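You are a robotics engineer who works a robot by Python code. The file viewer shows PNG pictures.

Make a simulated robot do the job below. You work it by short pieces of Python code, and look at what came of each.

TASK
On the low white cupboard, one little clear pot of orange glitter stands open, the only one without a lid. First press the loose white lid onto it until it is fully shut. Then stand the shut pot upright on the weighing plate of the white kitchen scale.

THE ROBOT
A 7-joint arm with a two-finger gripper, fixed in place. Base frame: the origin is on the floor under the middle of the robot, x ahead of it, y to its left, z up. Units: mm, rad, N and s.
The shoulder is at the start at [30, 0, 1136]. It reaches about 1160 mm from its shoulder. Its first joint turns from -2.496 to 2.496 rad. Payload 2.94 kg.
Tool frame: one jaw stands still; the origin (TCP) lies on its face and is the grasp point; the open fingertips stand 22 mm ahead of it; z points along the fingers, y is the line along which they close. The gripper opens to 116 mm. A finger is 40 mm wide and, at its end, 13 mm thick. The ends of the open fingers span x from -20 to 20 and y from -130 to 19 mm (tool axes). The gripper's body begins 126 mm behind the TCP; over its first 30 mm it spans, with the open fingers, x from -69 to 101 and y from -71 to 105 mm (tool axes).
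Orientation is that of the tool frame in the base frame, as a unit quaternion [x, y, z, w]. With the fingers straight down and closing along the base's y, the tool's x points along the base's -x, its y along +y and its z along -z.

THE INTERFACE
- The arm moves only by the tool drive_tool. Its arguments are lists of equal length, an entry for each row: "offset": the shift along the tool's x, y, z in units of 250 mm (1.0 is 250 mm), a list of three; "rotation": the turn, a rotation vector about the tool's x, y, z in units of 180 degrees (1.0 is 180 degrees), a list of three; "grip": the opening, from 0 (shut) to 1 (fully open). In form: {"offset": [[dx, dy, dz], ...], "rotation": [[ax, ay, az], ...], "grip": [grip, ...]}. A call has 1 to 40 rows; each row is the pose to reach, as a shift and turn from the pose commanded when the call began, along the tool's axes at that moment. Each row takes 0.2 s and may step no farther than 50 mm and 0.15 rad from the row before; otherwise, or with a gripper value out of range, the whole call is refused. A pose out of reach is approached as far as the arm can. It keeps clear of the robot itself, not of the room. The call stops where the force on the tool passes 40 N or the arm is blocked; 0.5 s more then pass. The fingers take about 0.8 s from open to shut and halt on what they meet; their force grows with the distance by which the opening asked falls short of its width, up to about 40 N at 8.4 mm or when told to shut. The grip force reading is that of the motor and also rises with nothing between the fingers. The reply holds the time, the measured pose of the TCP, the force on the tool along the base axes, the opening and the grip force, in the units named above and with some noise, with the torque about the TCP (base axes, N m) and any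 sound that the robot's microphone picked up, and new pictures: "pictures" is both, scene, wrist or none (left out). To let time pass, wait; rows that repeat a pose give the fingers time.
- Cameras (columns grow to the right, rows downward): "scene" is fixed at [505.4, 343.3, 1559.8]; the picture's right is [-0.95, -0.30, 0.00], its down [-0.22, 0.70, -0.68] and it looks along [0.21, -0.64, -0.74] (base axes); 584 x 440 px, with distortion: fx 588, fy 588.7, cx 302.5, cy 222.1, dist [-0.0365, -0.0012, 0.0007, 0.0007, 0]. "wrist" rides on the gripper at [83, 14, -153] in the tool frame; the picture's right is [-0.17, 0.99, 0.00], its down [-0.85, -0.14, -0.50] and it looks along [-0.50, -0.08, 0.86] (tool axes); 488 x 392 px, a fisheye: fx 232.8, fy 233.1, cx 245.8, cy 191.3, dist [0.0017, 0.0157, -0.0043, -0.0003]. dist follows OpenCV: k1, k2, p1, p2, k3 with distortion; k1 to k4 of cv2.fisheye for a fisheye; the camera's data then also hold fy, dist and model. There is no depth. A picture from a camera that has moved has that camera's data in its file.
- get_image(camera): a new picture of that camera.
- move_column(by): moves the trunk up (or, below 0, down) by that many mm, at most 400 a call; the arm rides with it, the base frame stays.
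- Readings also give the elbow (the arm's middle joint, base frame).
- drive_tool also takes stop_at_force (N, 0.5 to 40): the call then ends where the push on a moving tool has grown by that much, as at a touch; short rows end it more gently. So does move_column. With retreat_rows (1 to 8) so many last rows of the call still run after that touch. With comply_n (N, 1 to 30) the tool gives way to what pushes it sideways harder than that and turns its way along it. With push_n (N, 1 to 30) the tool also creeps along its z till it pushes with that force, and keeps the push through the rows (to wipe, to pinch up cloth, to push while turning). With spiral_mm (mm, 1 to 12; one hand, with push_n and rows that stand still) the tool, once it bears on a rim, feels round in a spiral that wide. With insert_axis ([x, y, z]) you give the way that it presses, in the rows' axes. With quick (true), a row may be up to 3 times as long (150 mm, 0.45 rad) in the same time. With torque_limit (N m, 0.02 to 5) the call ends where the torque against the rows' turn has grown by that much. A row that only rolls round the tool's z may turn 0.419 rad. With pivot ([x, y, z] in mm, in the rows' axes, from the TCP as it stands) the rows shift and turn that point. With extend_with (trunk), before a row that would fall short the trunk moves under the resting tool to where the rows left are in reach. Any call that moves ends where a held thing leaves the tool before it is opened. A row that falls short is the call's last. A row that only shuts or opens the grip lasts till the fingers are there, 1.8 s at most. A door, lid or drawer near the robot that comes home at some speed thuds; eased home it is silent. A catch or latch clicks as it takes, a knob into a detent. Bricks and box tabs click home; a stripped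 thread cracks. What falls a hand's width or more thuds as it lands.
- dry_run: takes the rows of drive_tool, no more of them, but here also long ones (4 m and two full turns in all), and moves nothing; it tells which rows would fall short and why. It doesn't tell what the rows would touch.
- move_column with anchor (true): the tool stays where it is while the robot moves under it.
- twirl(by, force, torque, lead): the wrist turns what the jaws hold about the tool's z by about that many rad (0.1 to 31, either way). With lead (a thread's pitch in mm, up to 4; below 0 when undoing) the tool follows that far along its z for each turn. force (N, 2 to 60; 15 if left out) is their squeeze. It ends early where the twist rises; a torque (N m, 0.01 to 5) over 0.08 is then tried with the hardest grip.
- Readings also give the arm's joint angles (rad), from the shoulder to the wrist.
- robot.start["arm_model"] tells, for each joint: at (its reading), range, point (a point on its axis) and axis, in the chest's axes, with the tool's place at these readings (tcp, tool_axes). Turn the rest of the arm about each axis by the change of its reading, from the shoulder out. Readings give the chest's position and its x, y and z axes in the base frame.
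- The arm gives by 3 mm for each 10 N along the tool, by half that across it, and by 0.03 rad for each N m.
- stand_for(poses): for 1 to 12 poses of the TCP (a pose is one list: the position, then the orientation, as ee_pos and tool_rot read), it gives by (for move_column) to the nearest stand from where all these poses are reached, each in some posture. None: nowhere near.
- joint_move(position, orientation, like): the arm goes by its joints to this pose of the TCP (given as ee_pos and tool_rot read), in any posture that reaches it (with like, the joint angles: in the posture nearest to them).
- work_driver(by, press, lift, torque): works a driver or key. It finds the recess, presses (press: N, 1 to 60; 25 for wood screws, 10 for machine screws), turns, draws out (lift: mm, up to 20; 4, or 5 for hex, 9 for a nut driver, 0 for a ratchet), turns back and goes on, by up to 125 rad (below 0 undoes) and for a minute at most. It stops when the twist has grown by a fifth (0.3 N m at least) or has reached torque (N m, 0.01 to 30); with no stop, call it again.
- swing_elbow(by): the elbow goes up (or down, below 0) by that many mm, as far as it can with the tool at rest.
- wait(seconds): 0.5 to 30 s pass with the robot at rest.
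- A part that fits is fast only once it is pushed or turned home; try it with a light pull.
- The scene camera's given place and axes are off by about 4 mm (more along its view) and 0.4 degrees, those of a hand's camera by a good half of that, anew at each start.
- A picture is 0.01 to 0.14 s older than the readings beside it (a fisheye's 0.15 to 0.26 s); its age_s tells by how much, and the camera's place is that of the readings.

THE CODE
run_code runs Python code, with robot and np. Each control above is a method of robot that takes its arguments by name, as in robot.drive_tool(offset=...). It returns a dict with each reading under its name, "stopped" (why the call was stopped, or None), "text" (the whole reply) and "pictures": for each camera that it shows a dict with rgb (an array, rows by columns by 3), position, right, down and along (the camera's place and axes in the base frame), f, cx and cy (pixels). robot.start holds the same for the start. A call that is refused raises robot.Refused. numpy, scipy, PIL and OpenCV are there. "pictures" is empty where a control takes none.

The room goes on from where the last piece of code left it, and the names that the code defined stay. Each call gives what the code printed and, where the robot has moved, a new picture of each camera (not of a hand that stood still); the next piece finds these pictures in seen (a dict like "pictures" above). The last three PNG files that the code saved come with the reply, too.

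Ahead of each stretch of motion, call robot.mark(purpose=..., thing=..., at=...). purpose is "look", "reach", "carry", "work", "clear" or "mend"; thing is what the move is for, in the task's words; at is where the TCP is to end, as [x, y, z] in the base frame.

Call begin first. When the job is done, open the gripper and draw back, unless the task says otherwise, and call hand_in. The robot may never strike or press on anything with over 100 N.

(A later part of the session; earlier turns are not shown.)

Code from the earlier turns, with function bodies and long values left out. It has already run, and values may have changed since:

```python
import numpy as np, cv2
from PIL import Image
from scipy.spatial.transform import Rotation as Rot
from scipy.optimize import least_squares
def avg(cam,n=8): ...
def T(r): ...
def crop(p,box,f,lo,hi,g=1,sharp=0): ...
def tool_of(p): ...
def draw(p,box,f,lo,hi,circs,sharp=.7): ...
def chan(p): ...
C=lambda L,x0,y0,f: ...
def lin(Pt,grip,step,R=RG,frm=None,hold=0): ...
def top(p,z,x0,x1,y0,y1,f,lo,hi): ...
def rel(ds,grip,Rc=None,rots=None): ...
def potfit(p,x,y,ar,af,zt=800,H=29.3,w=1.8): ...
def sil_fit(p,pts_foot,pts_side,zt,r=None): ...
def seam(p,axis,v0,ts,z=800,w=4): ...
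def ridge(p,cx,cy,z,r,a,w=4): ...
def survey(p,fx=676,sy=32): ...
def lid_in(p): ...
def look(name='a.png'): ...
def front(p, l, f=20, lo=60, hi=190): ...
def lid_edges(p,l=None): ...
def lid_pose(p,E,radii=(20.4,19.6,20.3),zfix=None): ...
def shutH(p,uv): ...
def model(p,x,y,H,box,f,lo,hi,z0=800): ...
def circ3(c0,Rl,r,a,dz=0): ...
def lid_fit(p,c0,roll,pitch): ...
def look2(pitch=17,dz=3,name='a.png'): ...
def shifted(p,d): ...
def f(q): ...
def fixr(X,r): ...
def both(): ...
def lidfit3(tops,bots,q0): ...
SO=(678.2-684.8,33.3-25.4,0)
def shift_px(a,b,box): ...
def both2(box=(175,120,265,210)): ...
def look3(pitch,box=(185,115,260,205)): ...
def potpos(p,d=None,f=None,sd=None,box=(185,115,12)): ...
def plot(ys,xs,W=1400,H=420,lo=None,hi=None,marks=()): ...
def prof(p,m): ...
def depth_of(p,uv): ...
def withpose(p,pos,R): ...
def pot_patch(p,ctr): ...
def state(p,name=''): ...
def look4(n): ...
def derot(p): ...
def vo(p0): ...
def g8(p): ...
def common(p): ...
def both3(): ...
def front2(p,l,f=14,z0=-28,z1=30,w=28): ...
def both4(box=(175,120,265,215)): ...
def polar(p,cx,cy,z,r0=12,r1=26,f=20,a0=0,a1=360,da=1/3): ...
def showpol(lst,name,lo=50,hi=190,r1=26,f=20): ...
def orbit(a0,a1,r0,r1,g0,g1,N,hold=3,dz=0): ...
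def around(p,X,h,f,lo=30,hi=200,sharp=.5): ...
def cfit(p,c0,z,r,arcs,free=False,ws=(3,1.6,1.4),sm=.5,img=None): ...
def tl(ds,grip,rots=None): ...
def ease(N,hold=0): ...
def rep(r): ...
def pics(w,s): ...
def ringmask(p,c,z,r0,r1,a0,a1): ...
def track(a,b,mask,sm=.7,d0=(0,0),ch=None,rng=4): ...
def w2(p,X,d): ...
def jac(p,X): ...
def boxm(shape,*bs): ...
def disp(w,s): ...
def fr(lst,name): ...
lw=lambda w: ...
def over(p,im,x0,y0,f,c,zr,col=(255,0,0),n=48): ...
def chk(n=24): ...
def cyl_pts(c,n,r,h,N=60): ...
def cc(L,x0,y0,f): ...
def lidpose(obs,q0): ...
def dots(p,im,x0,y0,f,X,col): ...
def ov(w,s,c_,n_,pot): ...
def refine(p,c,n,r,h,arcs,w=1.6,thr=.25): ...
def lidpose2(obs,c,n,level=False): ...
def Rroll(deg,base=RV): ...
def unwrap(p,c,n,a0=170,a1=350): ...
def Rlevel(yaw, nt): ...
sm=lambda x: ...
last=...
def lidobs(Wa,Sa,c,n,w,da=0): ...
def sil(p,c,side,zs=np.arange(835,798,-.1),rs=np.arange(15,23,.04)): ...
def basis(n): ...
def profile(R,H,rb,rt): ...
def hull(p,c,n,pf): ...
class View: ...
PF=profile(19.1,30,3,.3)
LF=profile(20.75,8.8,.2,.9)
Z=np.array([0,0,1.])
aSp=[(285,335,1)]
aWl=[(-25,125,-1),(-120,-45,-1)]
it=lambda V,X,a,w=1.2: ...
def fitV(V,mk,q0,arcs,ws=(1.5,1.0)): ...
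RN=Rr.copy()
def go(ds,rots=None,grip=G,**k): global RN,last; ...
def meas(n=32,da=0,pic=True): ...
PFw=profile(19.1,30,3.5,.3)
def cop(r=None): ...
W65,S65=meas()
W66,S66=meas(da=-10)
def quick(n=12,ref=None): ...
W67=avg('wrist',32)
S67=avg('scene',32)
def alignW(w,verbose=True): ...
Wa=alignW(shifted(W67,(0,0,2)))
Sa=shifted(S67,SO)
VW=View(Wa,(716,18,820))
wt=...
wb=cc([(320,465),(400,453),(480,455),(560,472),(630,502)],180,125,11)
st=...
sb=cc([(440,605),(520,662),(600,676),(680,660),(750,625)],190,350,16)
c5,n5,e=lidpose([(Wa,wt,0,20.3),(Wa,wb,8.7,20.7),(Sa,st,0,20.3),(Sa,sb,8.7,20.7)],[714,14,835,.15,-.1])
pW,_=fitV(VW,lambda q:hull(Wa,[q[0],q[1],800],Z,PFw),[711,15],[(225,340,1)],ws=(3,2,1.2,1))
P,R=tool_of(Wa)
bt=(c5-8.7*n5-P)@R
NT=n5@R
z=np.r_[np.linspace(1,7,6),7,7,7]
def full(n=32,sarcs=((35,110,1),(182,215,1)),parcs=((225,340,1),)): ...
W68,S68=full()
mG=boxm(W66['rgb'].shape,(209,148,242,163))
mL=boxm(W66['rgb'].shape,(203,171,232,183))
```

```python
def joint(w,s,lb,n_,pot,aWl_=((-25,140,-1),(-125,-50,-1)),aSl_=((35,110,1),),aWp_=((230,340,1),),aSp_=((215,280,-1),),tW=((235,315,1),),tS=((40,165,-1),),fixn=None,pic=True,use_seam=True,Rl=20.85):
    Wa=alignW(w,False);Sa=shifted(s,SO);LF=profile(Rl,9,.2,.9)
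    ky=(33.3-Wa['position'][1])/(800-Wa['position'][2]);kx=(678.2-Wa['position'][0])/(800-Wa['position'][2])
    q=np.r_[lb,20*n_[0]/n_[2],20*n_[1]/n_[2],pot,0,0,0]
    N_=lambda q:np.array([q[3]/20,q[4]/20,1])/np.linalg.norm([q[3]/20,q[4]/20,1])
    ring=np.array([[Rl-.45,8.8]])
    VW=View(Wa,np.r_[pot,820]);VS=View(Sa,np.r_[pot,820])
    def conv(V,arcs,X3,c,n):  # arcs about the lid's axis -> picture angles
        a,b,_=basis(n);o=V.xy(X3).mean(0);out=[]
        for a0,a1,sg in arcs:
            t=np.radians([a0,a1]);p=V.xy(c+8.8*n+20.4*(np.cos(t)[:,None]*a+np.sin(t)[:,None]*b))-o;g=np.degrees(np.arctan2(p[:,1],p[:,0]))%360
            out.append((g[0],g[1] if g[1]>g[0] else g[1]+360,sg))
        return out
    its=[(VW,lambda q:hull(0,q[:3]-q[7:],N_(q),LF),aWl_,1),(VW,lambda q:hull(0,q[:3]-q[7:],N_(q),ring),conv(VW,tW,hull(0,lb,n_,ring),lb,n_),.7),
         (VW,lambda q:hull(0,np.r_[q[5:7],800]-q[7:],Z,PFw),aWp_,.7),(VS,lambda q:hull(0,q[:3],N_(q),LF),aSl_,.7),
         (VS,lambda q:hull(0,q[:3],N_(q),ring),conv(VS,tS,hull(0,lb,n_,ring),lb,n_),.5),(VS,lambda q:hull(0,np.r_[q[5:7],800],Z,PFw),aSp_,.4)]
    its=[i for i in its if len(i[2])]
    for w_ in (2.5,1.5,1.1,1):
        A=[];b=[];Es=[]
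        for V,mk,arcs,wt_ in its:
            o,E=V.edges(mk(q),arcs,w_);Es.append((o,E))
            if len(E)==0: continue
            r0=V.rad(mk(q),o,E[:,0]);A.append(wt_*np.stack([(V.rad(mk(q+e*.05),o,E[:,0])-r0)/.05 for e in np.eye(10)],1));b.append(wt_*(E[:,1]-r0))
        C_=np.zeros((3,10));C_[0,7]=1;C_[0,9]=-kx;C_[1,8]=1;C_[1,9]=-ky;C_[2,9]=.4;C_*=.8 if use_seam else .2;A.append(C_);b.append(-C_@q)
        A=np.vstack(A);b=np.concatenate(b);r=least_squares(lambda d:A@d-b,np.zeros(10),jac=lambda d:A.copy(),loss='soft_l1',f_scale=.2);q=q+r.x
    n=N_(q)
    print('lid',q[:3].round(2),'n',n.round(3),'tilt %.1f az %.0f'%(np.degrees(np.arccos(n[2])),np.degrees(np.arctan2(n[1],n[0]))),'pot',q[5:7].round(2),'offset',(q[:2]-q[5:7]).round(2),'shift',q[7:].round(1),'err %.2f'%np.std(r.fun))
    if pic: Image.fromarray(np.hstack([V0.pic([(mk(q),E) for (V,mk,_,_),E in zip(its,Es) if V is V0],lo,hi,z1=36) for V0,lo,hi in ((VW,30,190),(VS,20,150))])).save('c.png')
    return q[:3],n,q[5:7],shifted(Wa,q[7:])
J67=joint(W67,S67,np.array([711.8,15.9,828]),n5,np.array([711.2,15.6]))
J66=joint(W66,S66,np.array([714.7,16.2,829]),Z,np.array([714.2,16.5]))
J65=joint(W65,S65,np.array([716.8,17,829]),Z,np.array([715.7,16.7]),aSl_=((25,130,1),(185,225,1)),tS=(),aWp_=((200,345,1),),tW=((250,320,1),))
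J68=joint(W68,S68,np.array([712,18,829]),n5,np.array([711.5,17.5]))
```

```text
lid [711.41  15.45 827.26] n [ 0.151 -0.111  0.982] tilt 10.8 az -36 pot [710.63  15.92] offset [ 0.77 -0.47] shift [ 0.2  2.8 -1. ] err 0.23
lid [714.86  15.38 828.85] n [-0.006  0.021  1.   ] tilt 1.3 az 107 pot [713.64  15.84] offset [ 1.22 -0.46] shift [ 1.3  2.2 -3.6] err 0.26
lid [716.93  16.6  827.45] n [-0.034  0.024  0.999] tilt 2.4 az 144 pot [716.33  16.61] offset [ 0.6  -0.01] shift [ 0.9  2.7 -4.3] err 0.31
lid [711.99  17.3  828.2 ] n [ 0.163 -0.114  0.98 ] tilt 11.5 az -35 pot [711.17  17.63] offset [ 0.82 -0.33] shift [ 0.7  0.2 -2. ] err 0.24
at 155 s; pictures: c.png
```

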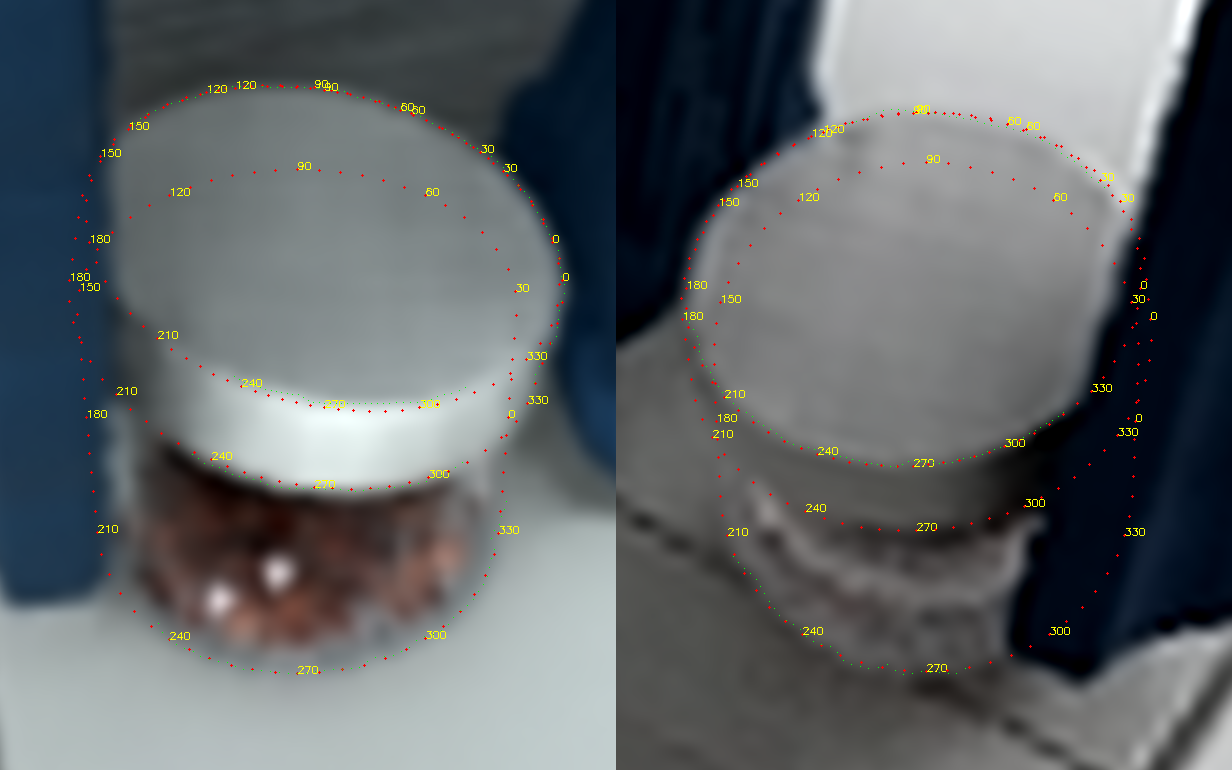

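```python
lb,n_,pot,Wa=J68;P,R=tool_of(Wa);bt=(lb-P)@R;PV=bt.tolist();n_=n_-np.array([0,.015,0]);NT=n_@R;print(bt.round(1))
def rv_to(n0,n1):
    n0=np.array(n0)/np.linalg.norm(n0);n1=np.array(n1)/np.linalg.norm(n1);c=np.cross(n0,n1);s=np.linalg.norm(c);return c/s*np.arcsin(s)
u=ease(7,3)
go(u[:,None]*np.array([-2,.4,.1]),u[:,None]*rv_to(n_,[.105,0,1]))
W69=avg('wrist',32);S69=avg('scene',32);pics(W69,S69)
J69=joint(W69,S69,lb+np.array([-2,.4,0]),np.array([.105,0,1]),pot+np.array([-1.5,.3]))
```

```text
[ -2.1 -18.6  10. ]
157.1 [687.5, 13.0, 838.4] F [0.23, -0.14, -0.03] T [-0.04, 0.0, 0.0] w 40.3 38.0 None []
lid [709.89  17.24 827.35] n [0.101 0.026 0.995] tilt 6.0 az 14 pot [710.01  18.31] offset [-0.12 -1.08] shift [ 0.7  0.8 -1.7] err 0.23
at 157 s; pictures: scene, wrist, a.png, b.png, c.png
```

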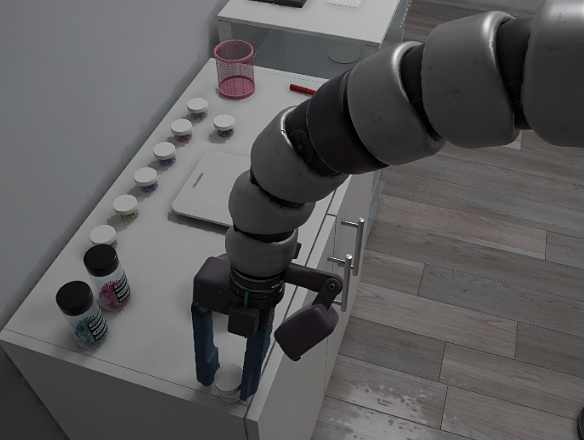

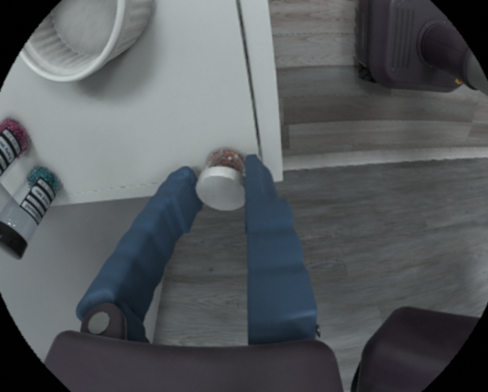

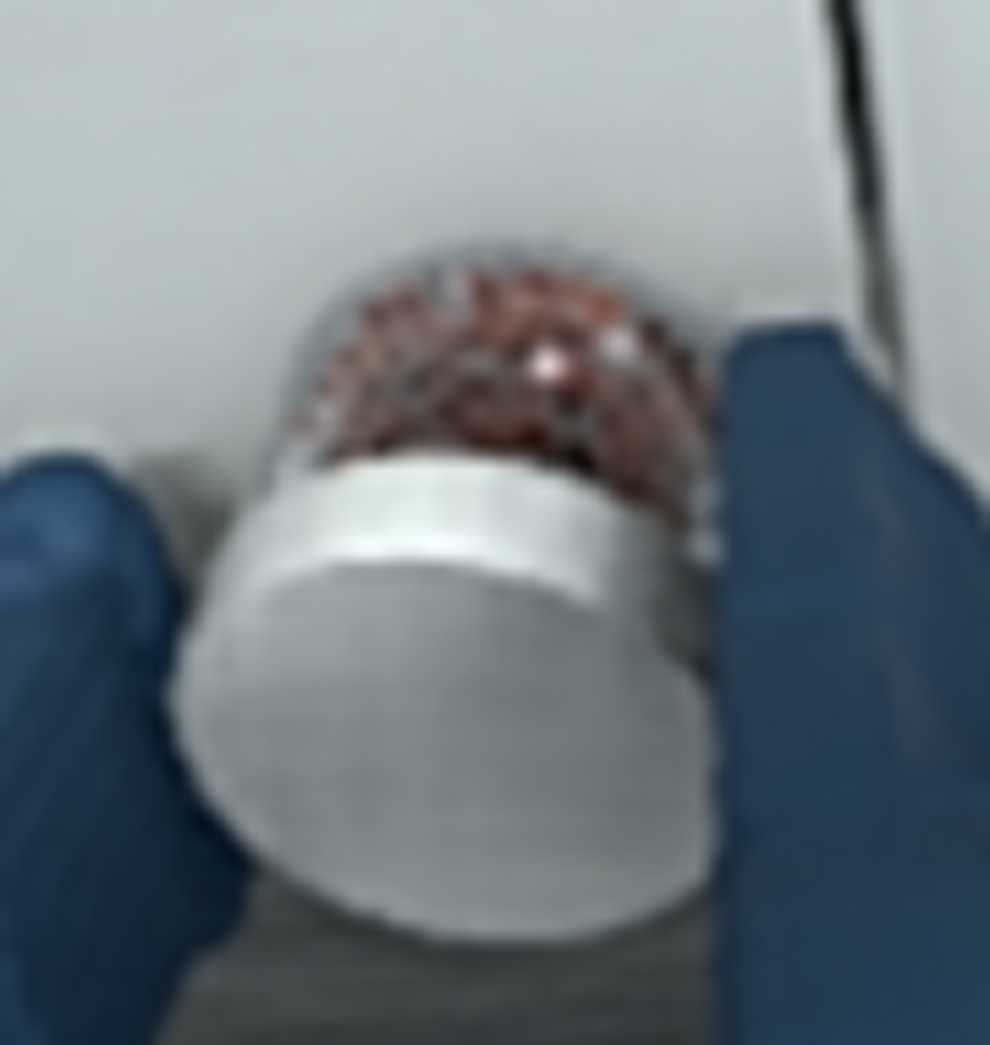

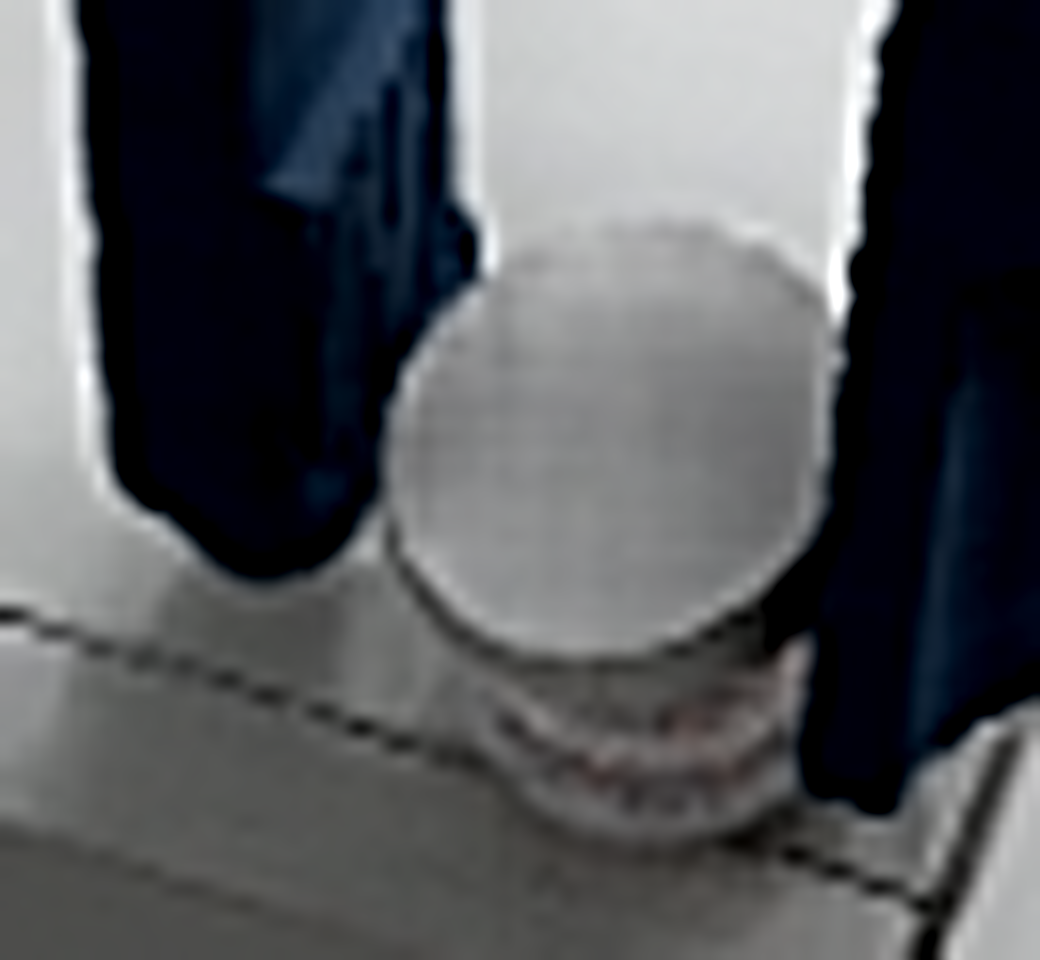

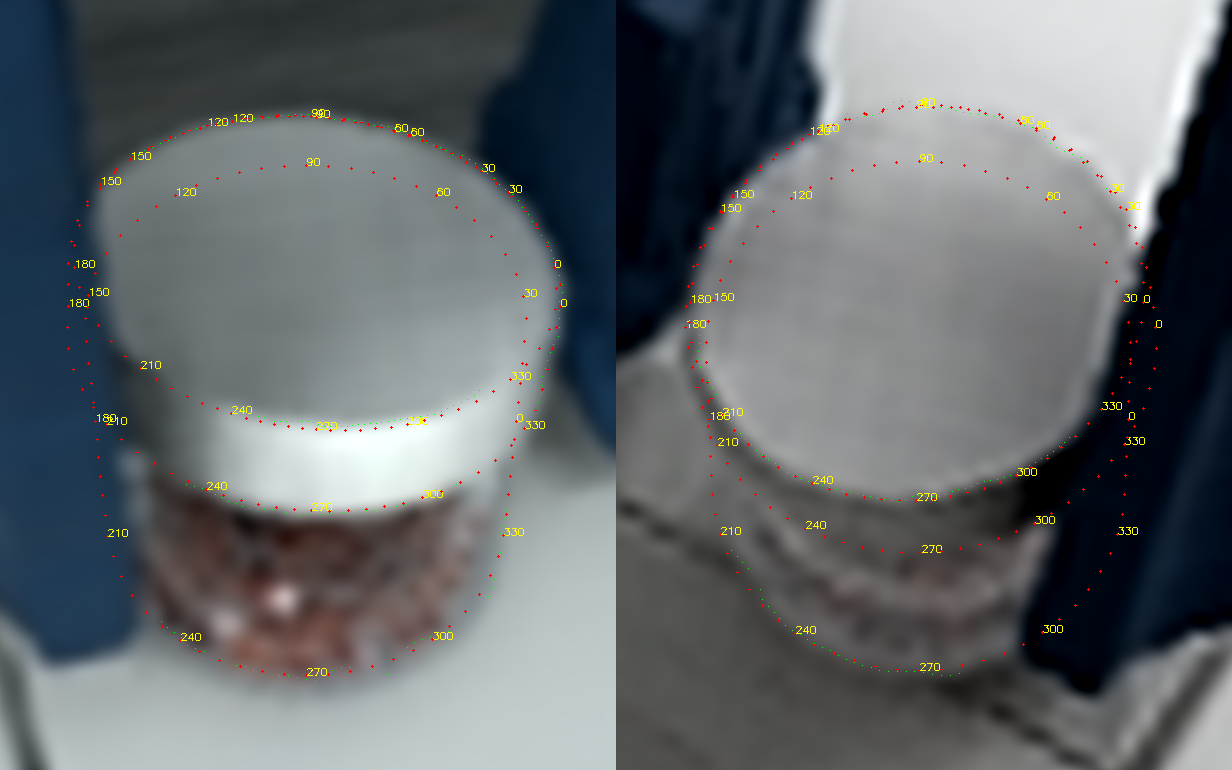

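```python
u=np.r_[np.arange(1,7)/6,1,1]
go(u[:,None]*np.array([-.6,.2,-3]))
W70=avg('wrist',32);S70=avg('scene',32);pics(W70,S70)
J70=joint(W70,S70,J69[0]+np.array([-.5,0,-1.5]),J69[1],J69[2]+np.array([-.5,0]))
```

```text
158.8 [686.7, 13.0, 835.6] F [-0.13, -0.01, 0.57] T [0.04, 0.0, 0.01] w 40.3 38.4 None []
lid [708.87  17.79 826.09] n [0.107 0.023 0.994] tilt 6.3 az 12 pot [709.49  18.27] offset [-0.63 -0.48] shift [-0.  -1.4  0. ] err 0.25
at 159 s; pictures: scene, wrist, a.png, b.png, c.png
```

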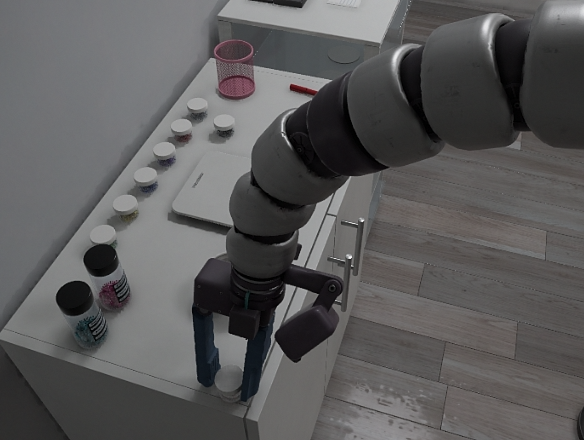

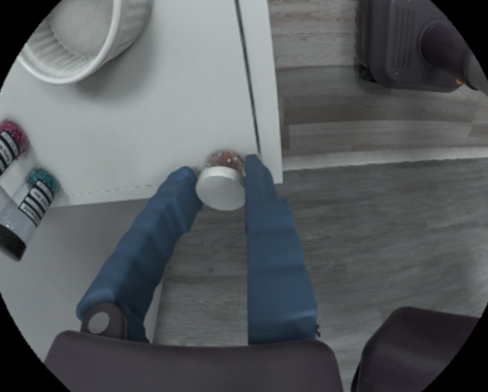

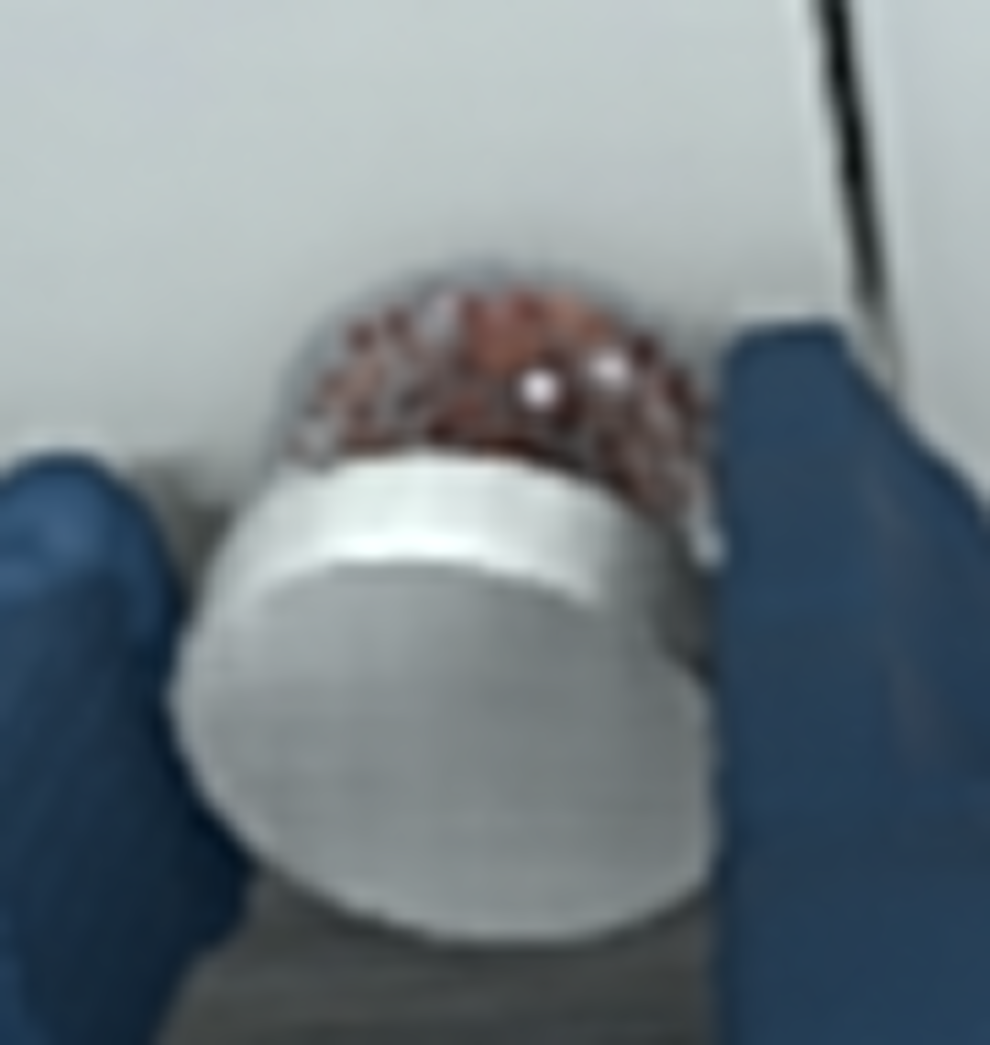

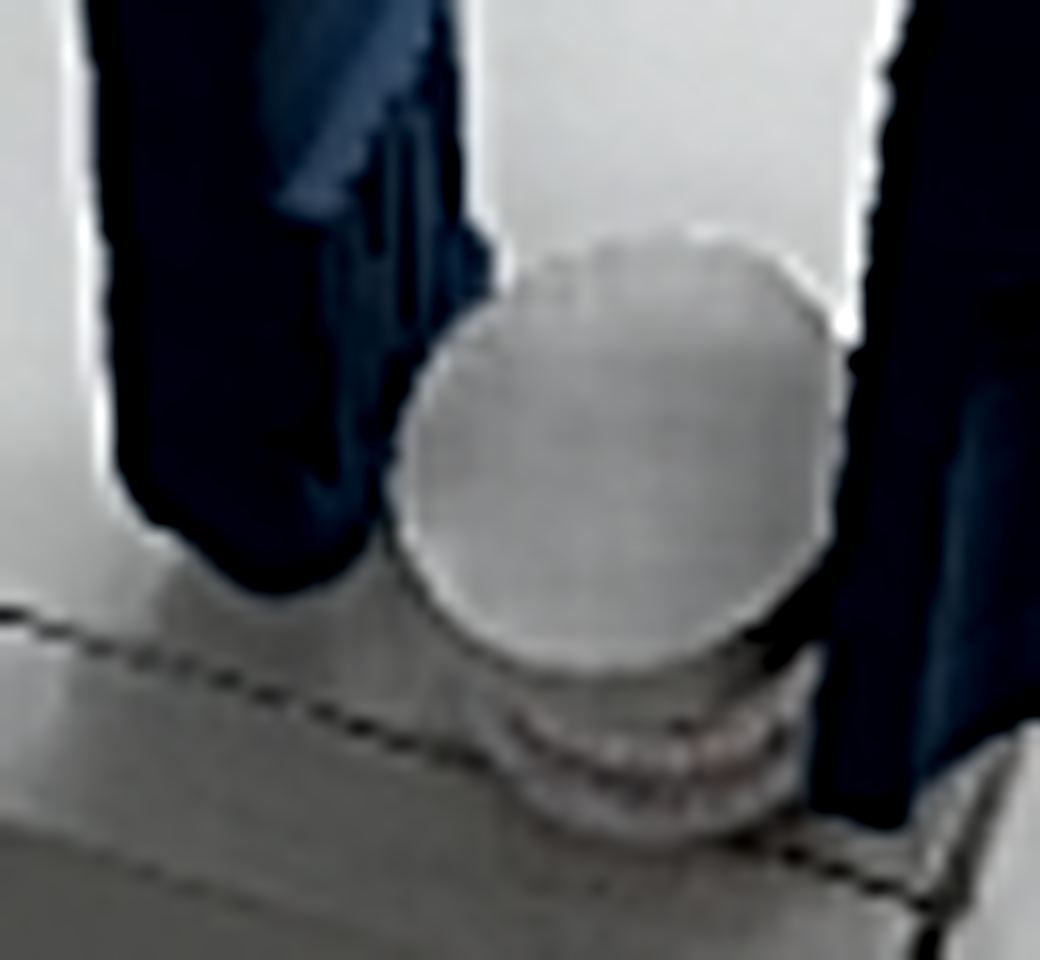

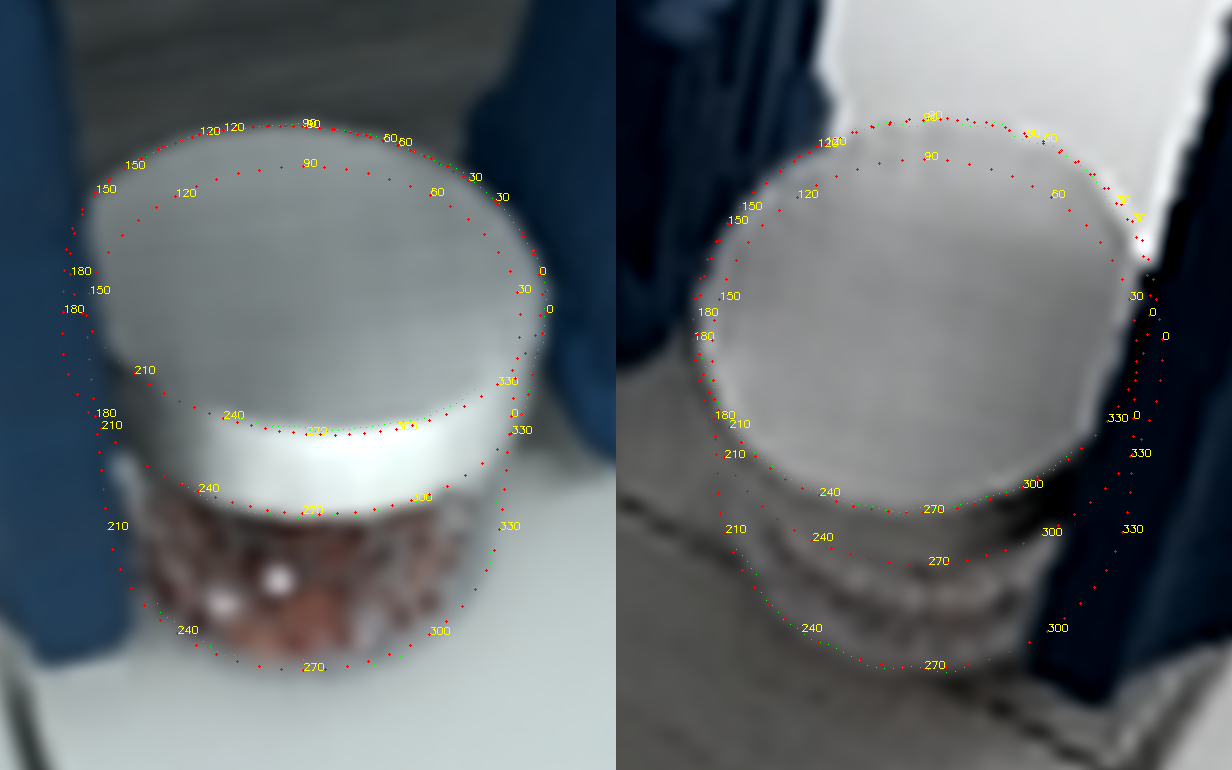

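```python
u=np.r_[np.arange(1,6)/5,1,1]
go(u[:,None]*np.array([-.2,0,-3.5]));print('CoP',cop())
W71=avg('wrist',32);S71=avg('scene',32);pics(W71,S71)
J71=joint(W71,S71,J70[0]+np.array([0,0,-1.5]),J70[1],J70[2]);print(last['text'])
```

```text
160.3 [687.1, 13.4, 833.1] F [-0.34, 0.2, 5.89] T [0.07, -0.17, 0.01] w 40.3 38.2 None []
CoP [10.2  6.7]
lid [709.91  18.62 823.73] n [0.095 0.021 0.995] tilt 5.6 az 13 pot [708.81  18.49] offset [1.1  0.13] shift [ 0.4 -0.8 -1.1] err 0.22
time: 160.3
ee_pos: [687.1, 13.4, 833.1]
tool_rot: [0.709, -0.692, -0.072, -0.118]
wrist_force: [-0.5, -0.2, 4.8]
mean force: [-0.34, 0.2, 5.89]
wrist_torque: [0.07, -0.17, 0.01]
grip_width: 40.3
grasp_force: 38.2
joint angles: [0.079, 0.49, 0.03, 0.201, 0.356, 0.291, -1.967]
elbow: [509.2, -56.1, 1291.4]
joints allow a turn about the tool's z of: [5.061, -1.396]
trunk travel left (down, up): [-327.0, 163.0]
chest position: [2.8, 0.2, 1232.3]
chest axes: [[1.0, 0.0, -0.0021], [0.0, 1.0, 0.0003], [0.0021, -0.0003, 1.0]]
stops so far: 1, the hardest at 49 N
at 161 s; pictures: scene, wrist, a.png, b.png, c.png
```

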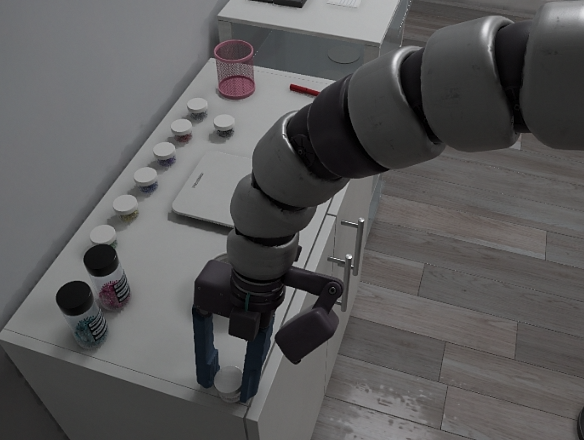

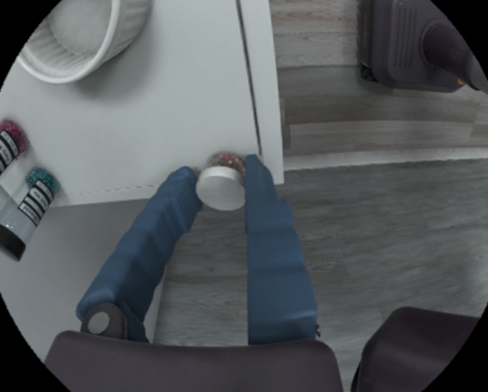

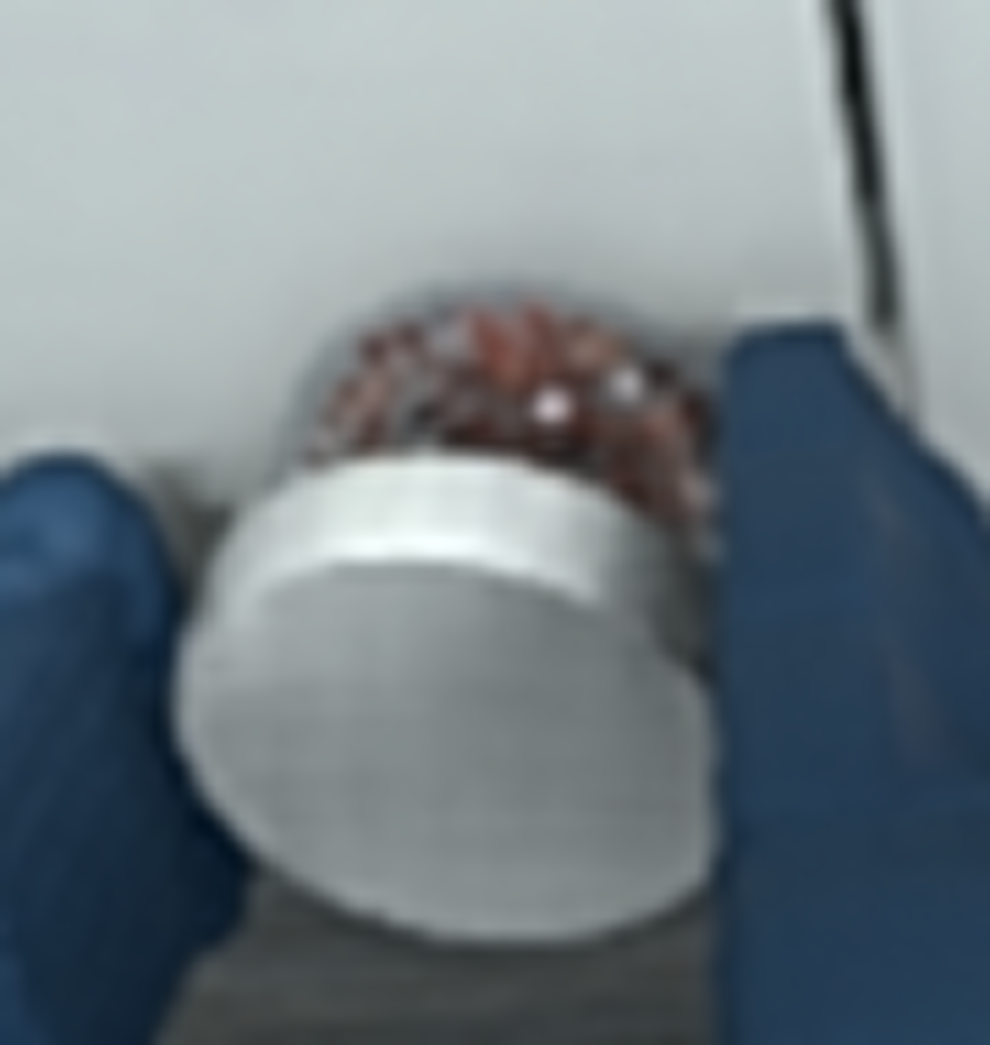

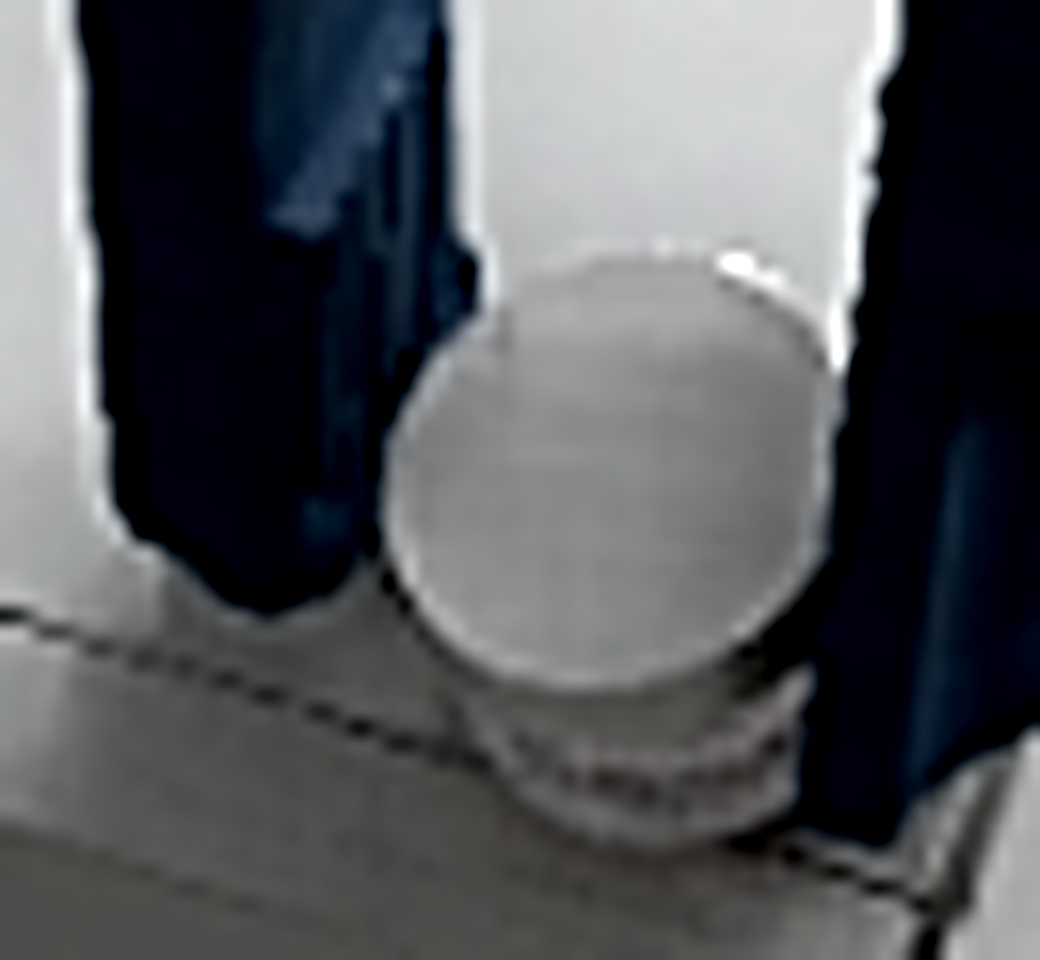

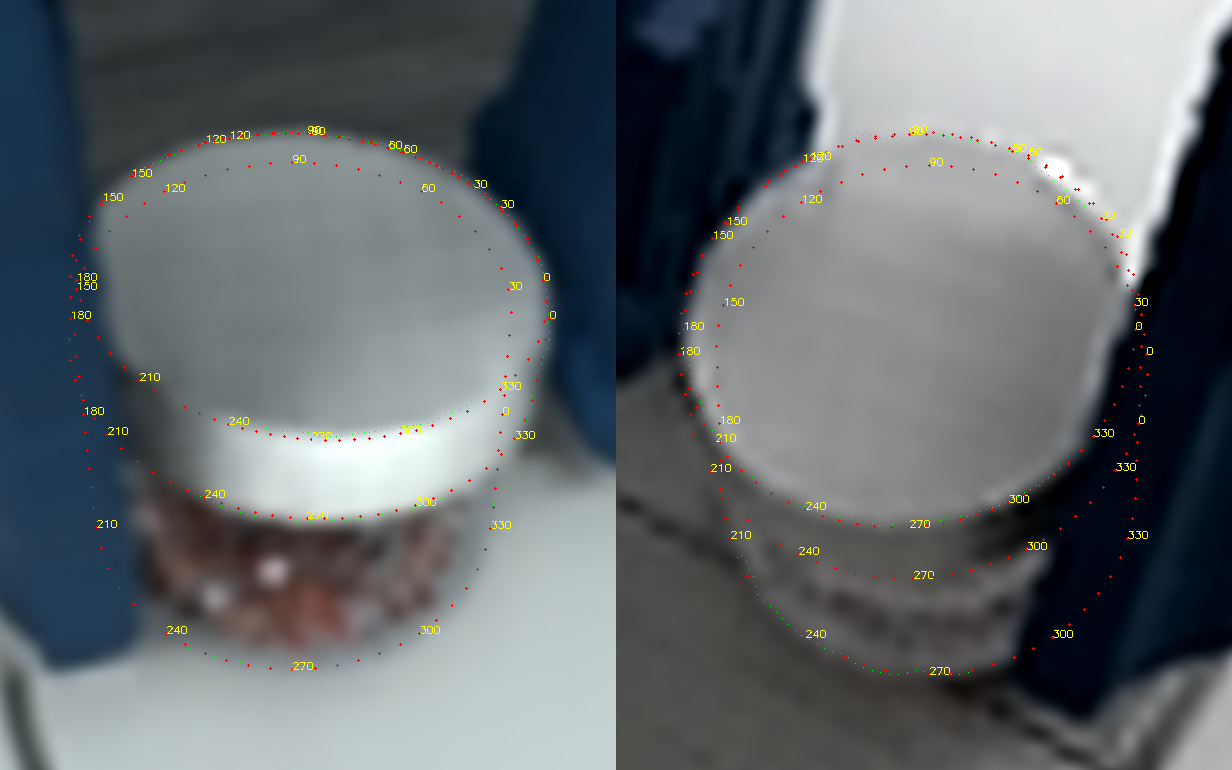

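```python
robot.mark(purpose='mend',thing='white lid',at=[686,13,837])
lb,n_,pot,Wa=J71;P,R=tool_of(Wa);bt=(lb-P)@R;PV=bt.tolist();print(bt.round(1))
R5=Rlevel(90,[-np.sin(np.radians(28)),0,-np.cos(np.radians(28))]);print(R5.round(2))
bt5=np.array([0,-23.0,11.3])+4.4*np.array([np.sin(np.radians(28)),0,np.cos(np.radians(28))])
want=(np.array([709.3,18.5,822.3])-R5@bt5)+R5@bt-lb;print(want.round(1))
rv5=Rot.from_matrix(R5@RN.T).as_rotvec();print(rv5.round(3))
u=ease(6,3);un=np.array([.3,0,2.2])
ds=np.vstack([un*.5,un,un,un+[-.8,0,0],un+[-1.6,0,0],un+[-1.6,0,0]+u[:,None]*(want-[-1.6,0,0])]);rs=np.vstack([np.zeros((5,3)),u[:,None]*rv5])
g=np.r_[31,36,44,50,54,54+0*u]/116
t=robot.dry_run(pivot=PV,**rel(ds,g,RN,rs))['text'];print(t)
if t.startswith('every'):
    go(ds,rs,g)
    W72=avg('wrist',32);S72=avg('scene',32);pics(W72,S72)
    J72=joint(W72,S72,np.array([709.3,18.5,822.5]),Z,np.array([709.2,18.5]),aWp_=((205,340,1),))
```

```text
[ -2.  -18.5   9.7]
[[-0.   -1.    0.  ]
 [-0.88  0.    0.47]
 [-0.47  0.   -0.88]]
[-5.1  0.9  5.3]
[ 0.227  0.07  -0.01 ]
every row is in reach
163.6 [683.4, 11.3, 839.7] F [0.15, 0.05, 0.28] T [0.05, 0.01, 0.0] w 54.7 0.1 None []
lid [710.24  17.27 821.91] n [0.007 0.018 1.   ] tilt 1.1 az 69 pot [710.91  18.56] offset [-0.68 -1.28] shift [ 1.6  2.5 -5.3] err 0.32
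at 164 s; pictures: scene, wrist, a.png, b.png, c.png
```

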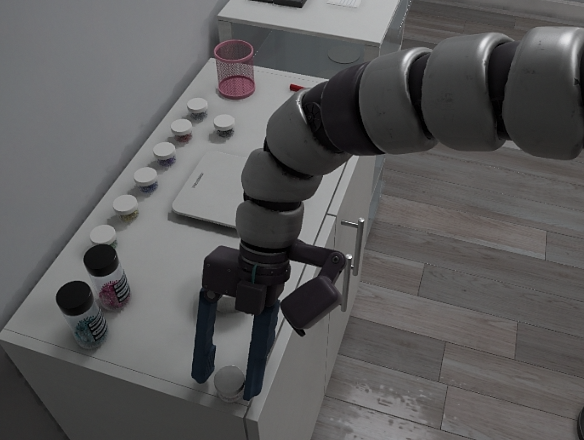

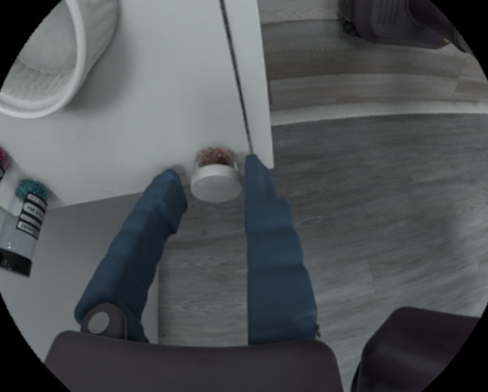

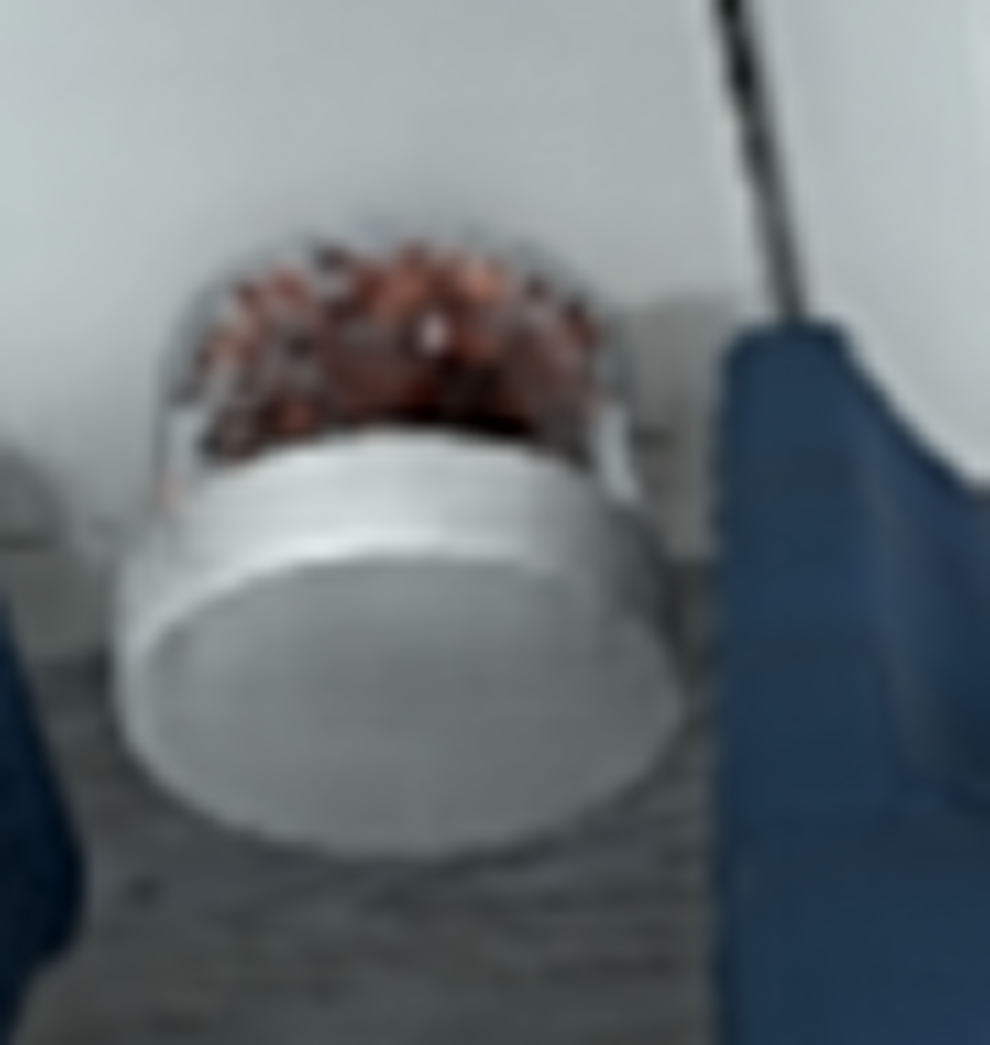

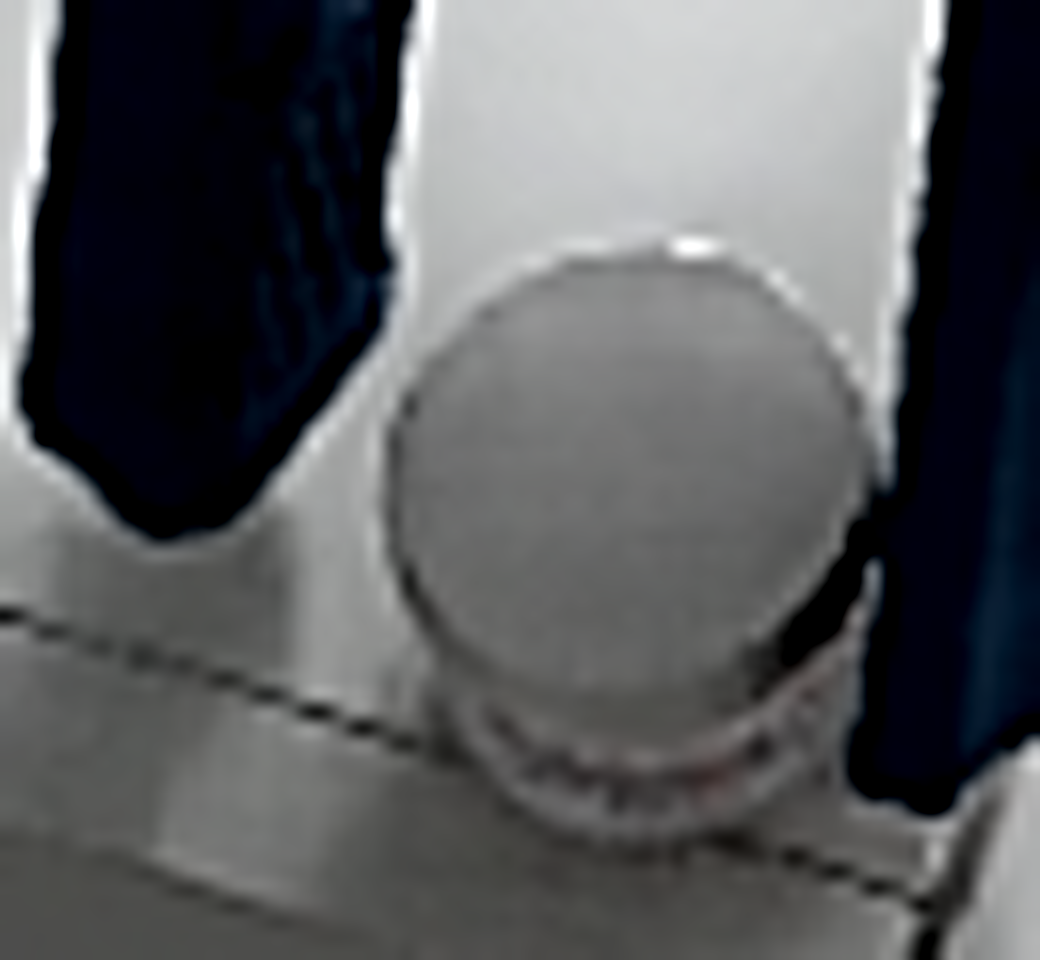

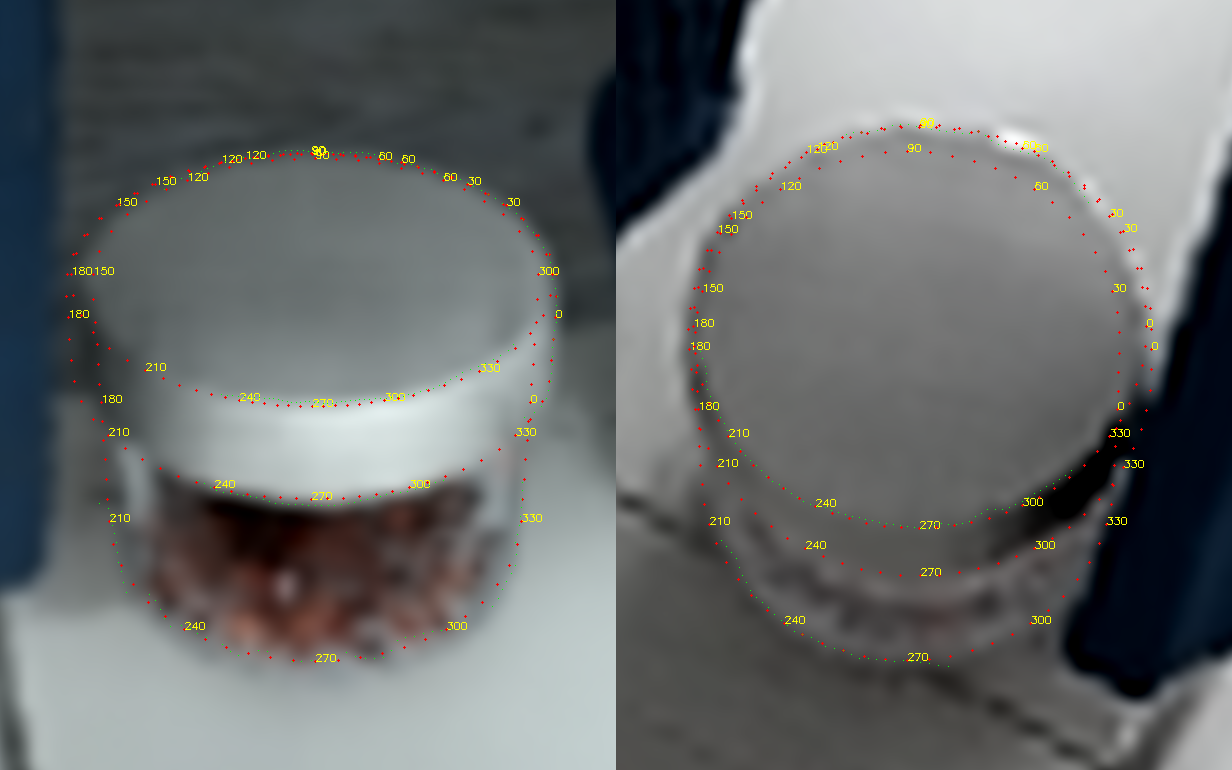

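```python
V=View(W72,(708,18,820));P,R=tool_of(W72)
q,e=fitV(V,lambda q:hull(0,[q[0],q[1],822.7],Z,profile(20.9,9.4,.2,.9)),[708,18],[(-25,190,-1),(-125,-50,-1)],ws=(3,2,1.2));print(q,e)
lm=(np.r_[q,827.4]-P)@R;print(lm.round(2),P.round(1))
d=lm-np.array([0,-20.6,11.0]);print(d.round(1))
if np.abs(d).max()<7:
    robot.mark(purpose='reach',thing='white lid',at=(P+R@d).round().tolist())
    u=ease(4,1)
    last=robot.drive_tool(**tl(np.vstack([u[:,None]*d,[d]*6]),np.r_[54-7*u,44,41,38,34,28,28]/116));rep(last)
    W73=avg('wrist',32);S73=avg('scene',32);pics(W73,S73)
```

```text
[707.46954237  21.65500941] 0.2803696338760568
[ -2.26 -25.15  13.84] [682.4  12.9 838.6]
[-2.3 -4.6  2.8]
166.2 [686.0, 16.2, 837.6] F [0.07, 0.24, 0.07] T [0.01, 0.0, 0.0] w 40.1 38.3 None []
at 166 s; pictures: scene, wrist, a.png, b.png
```

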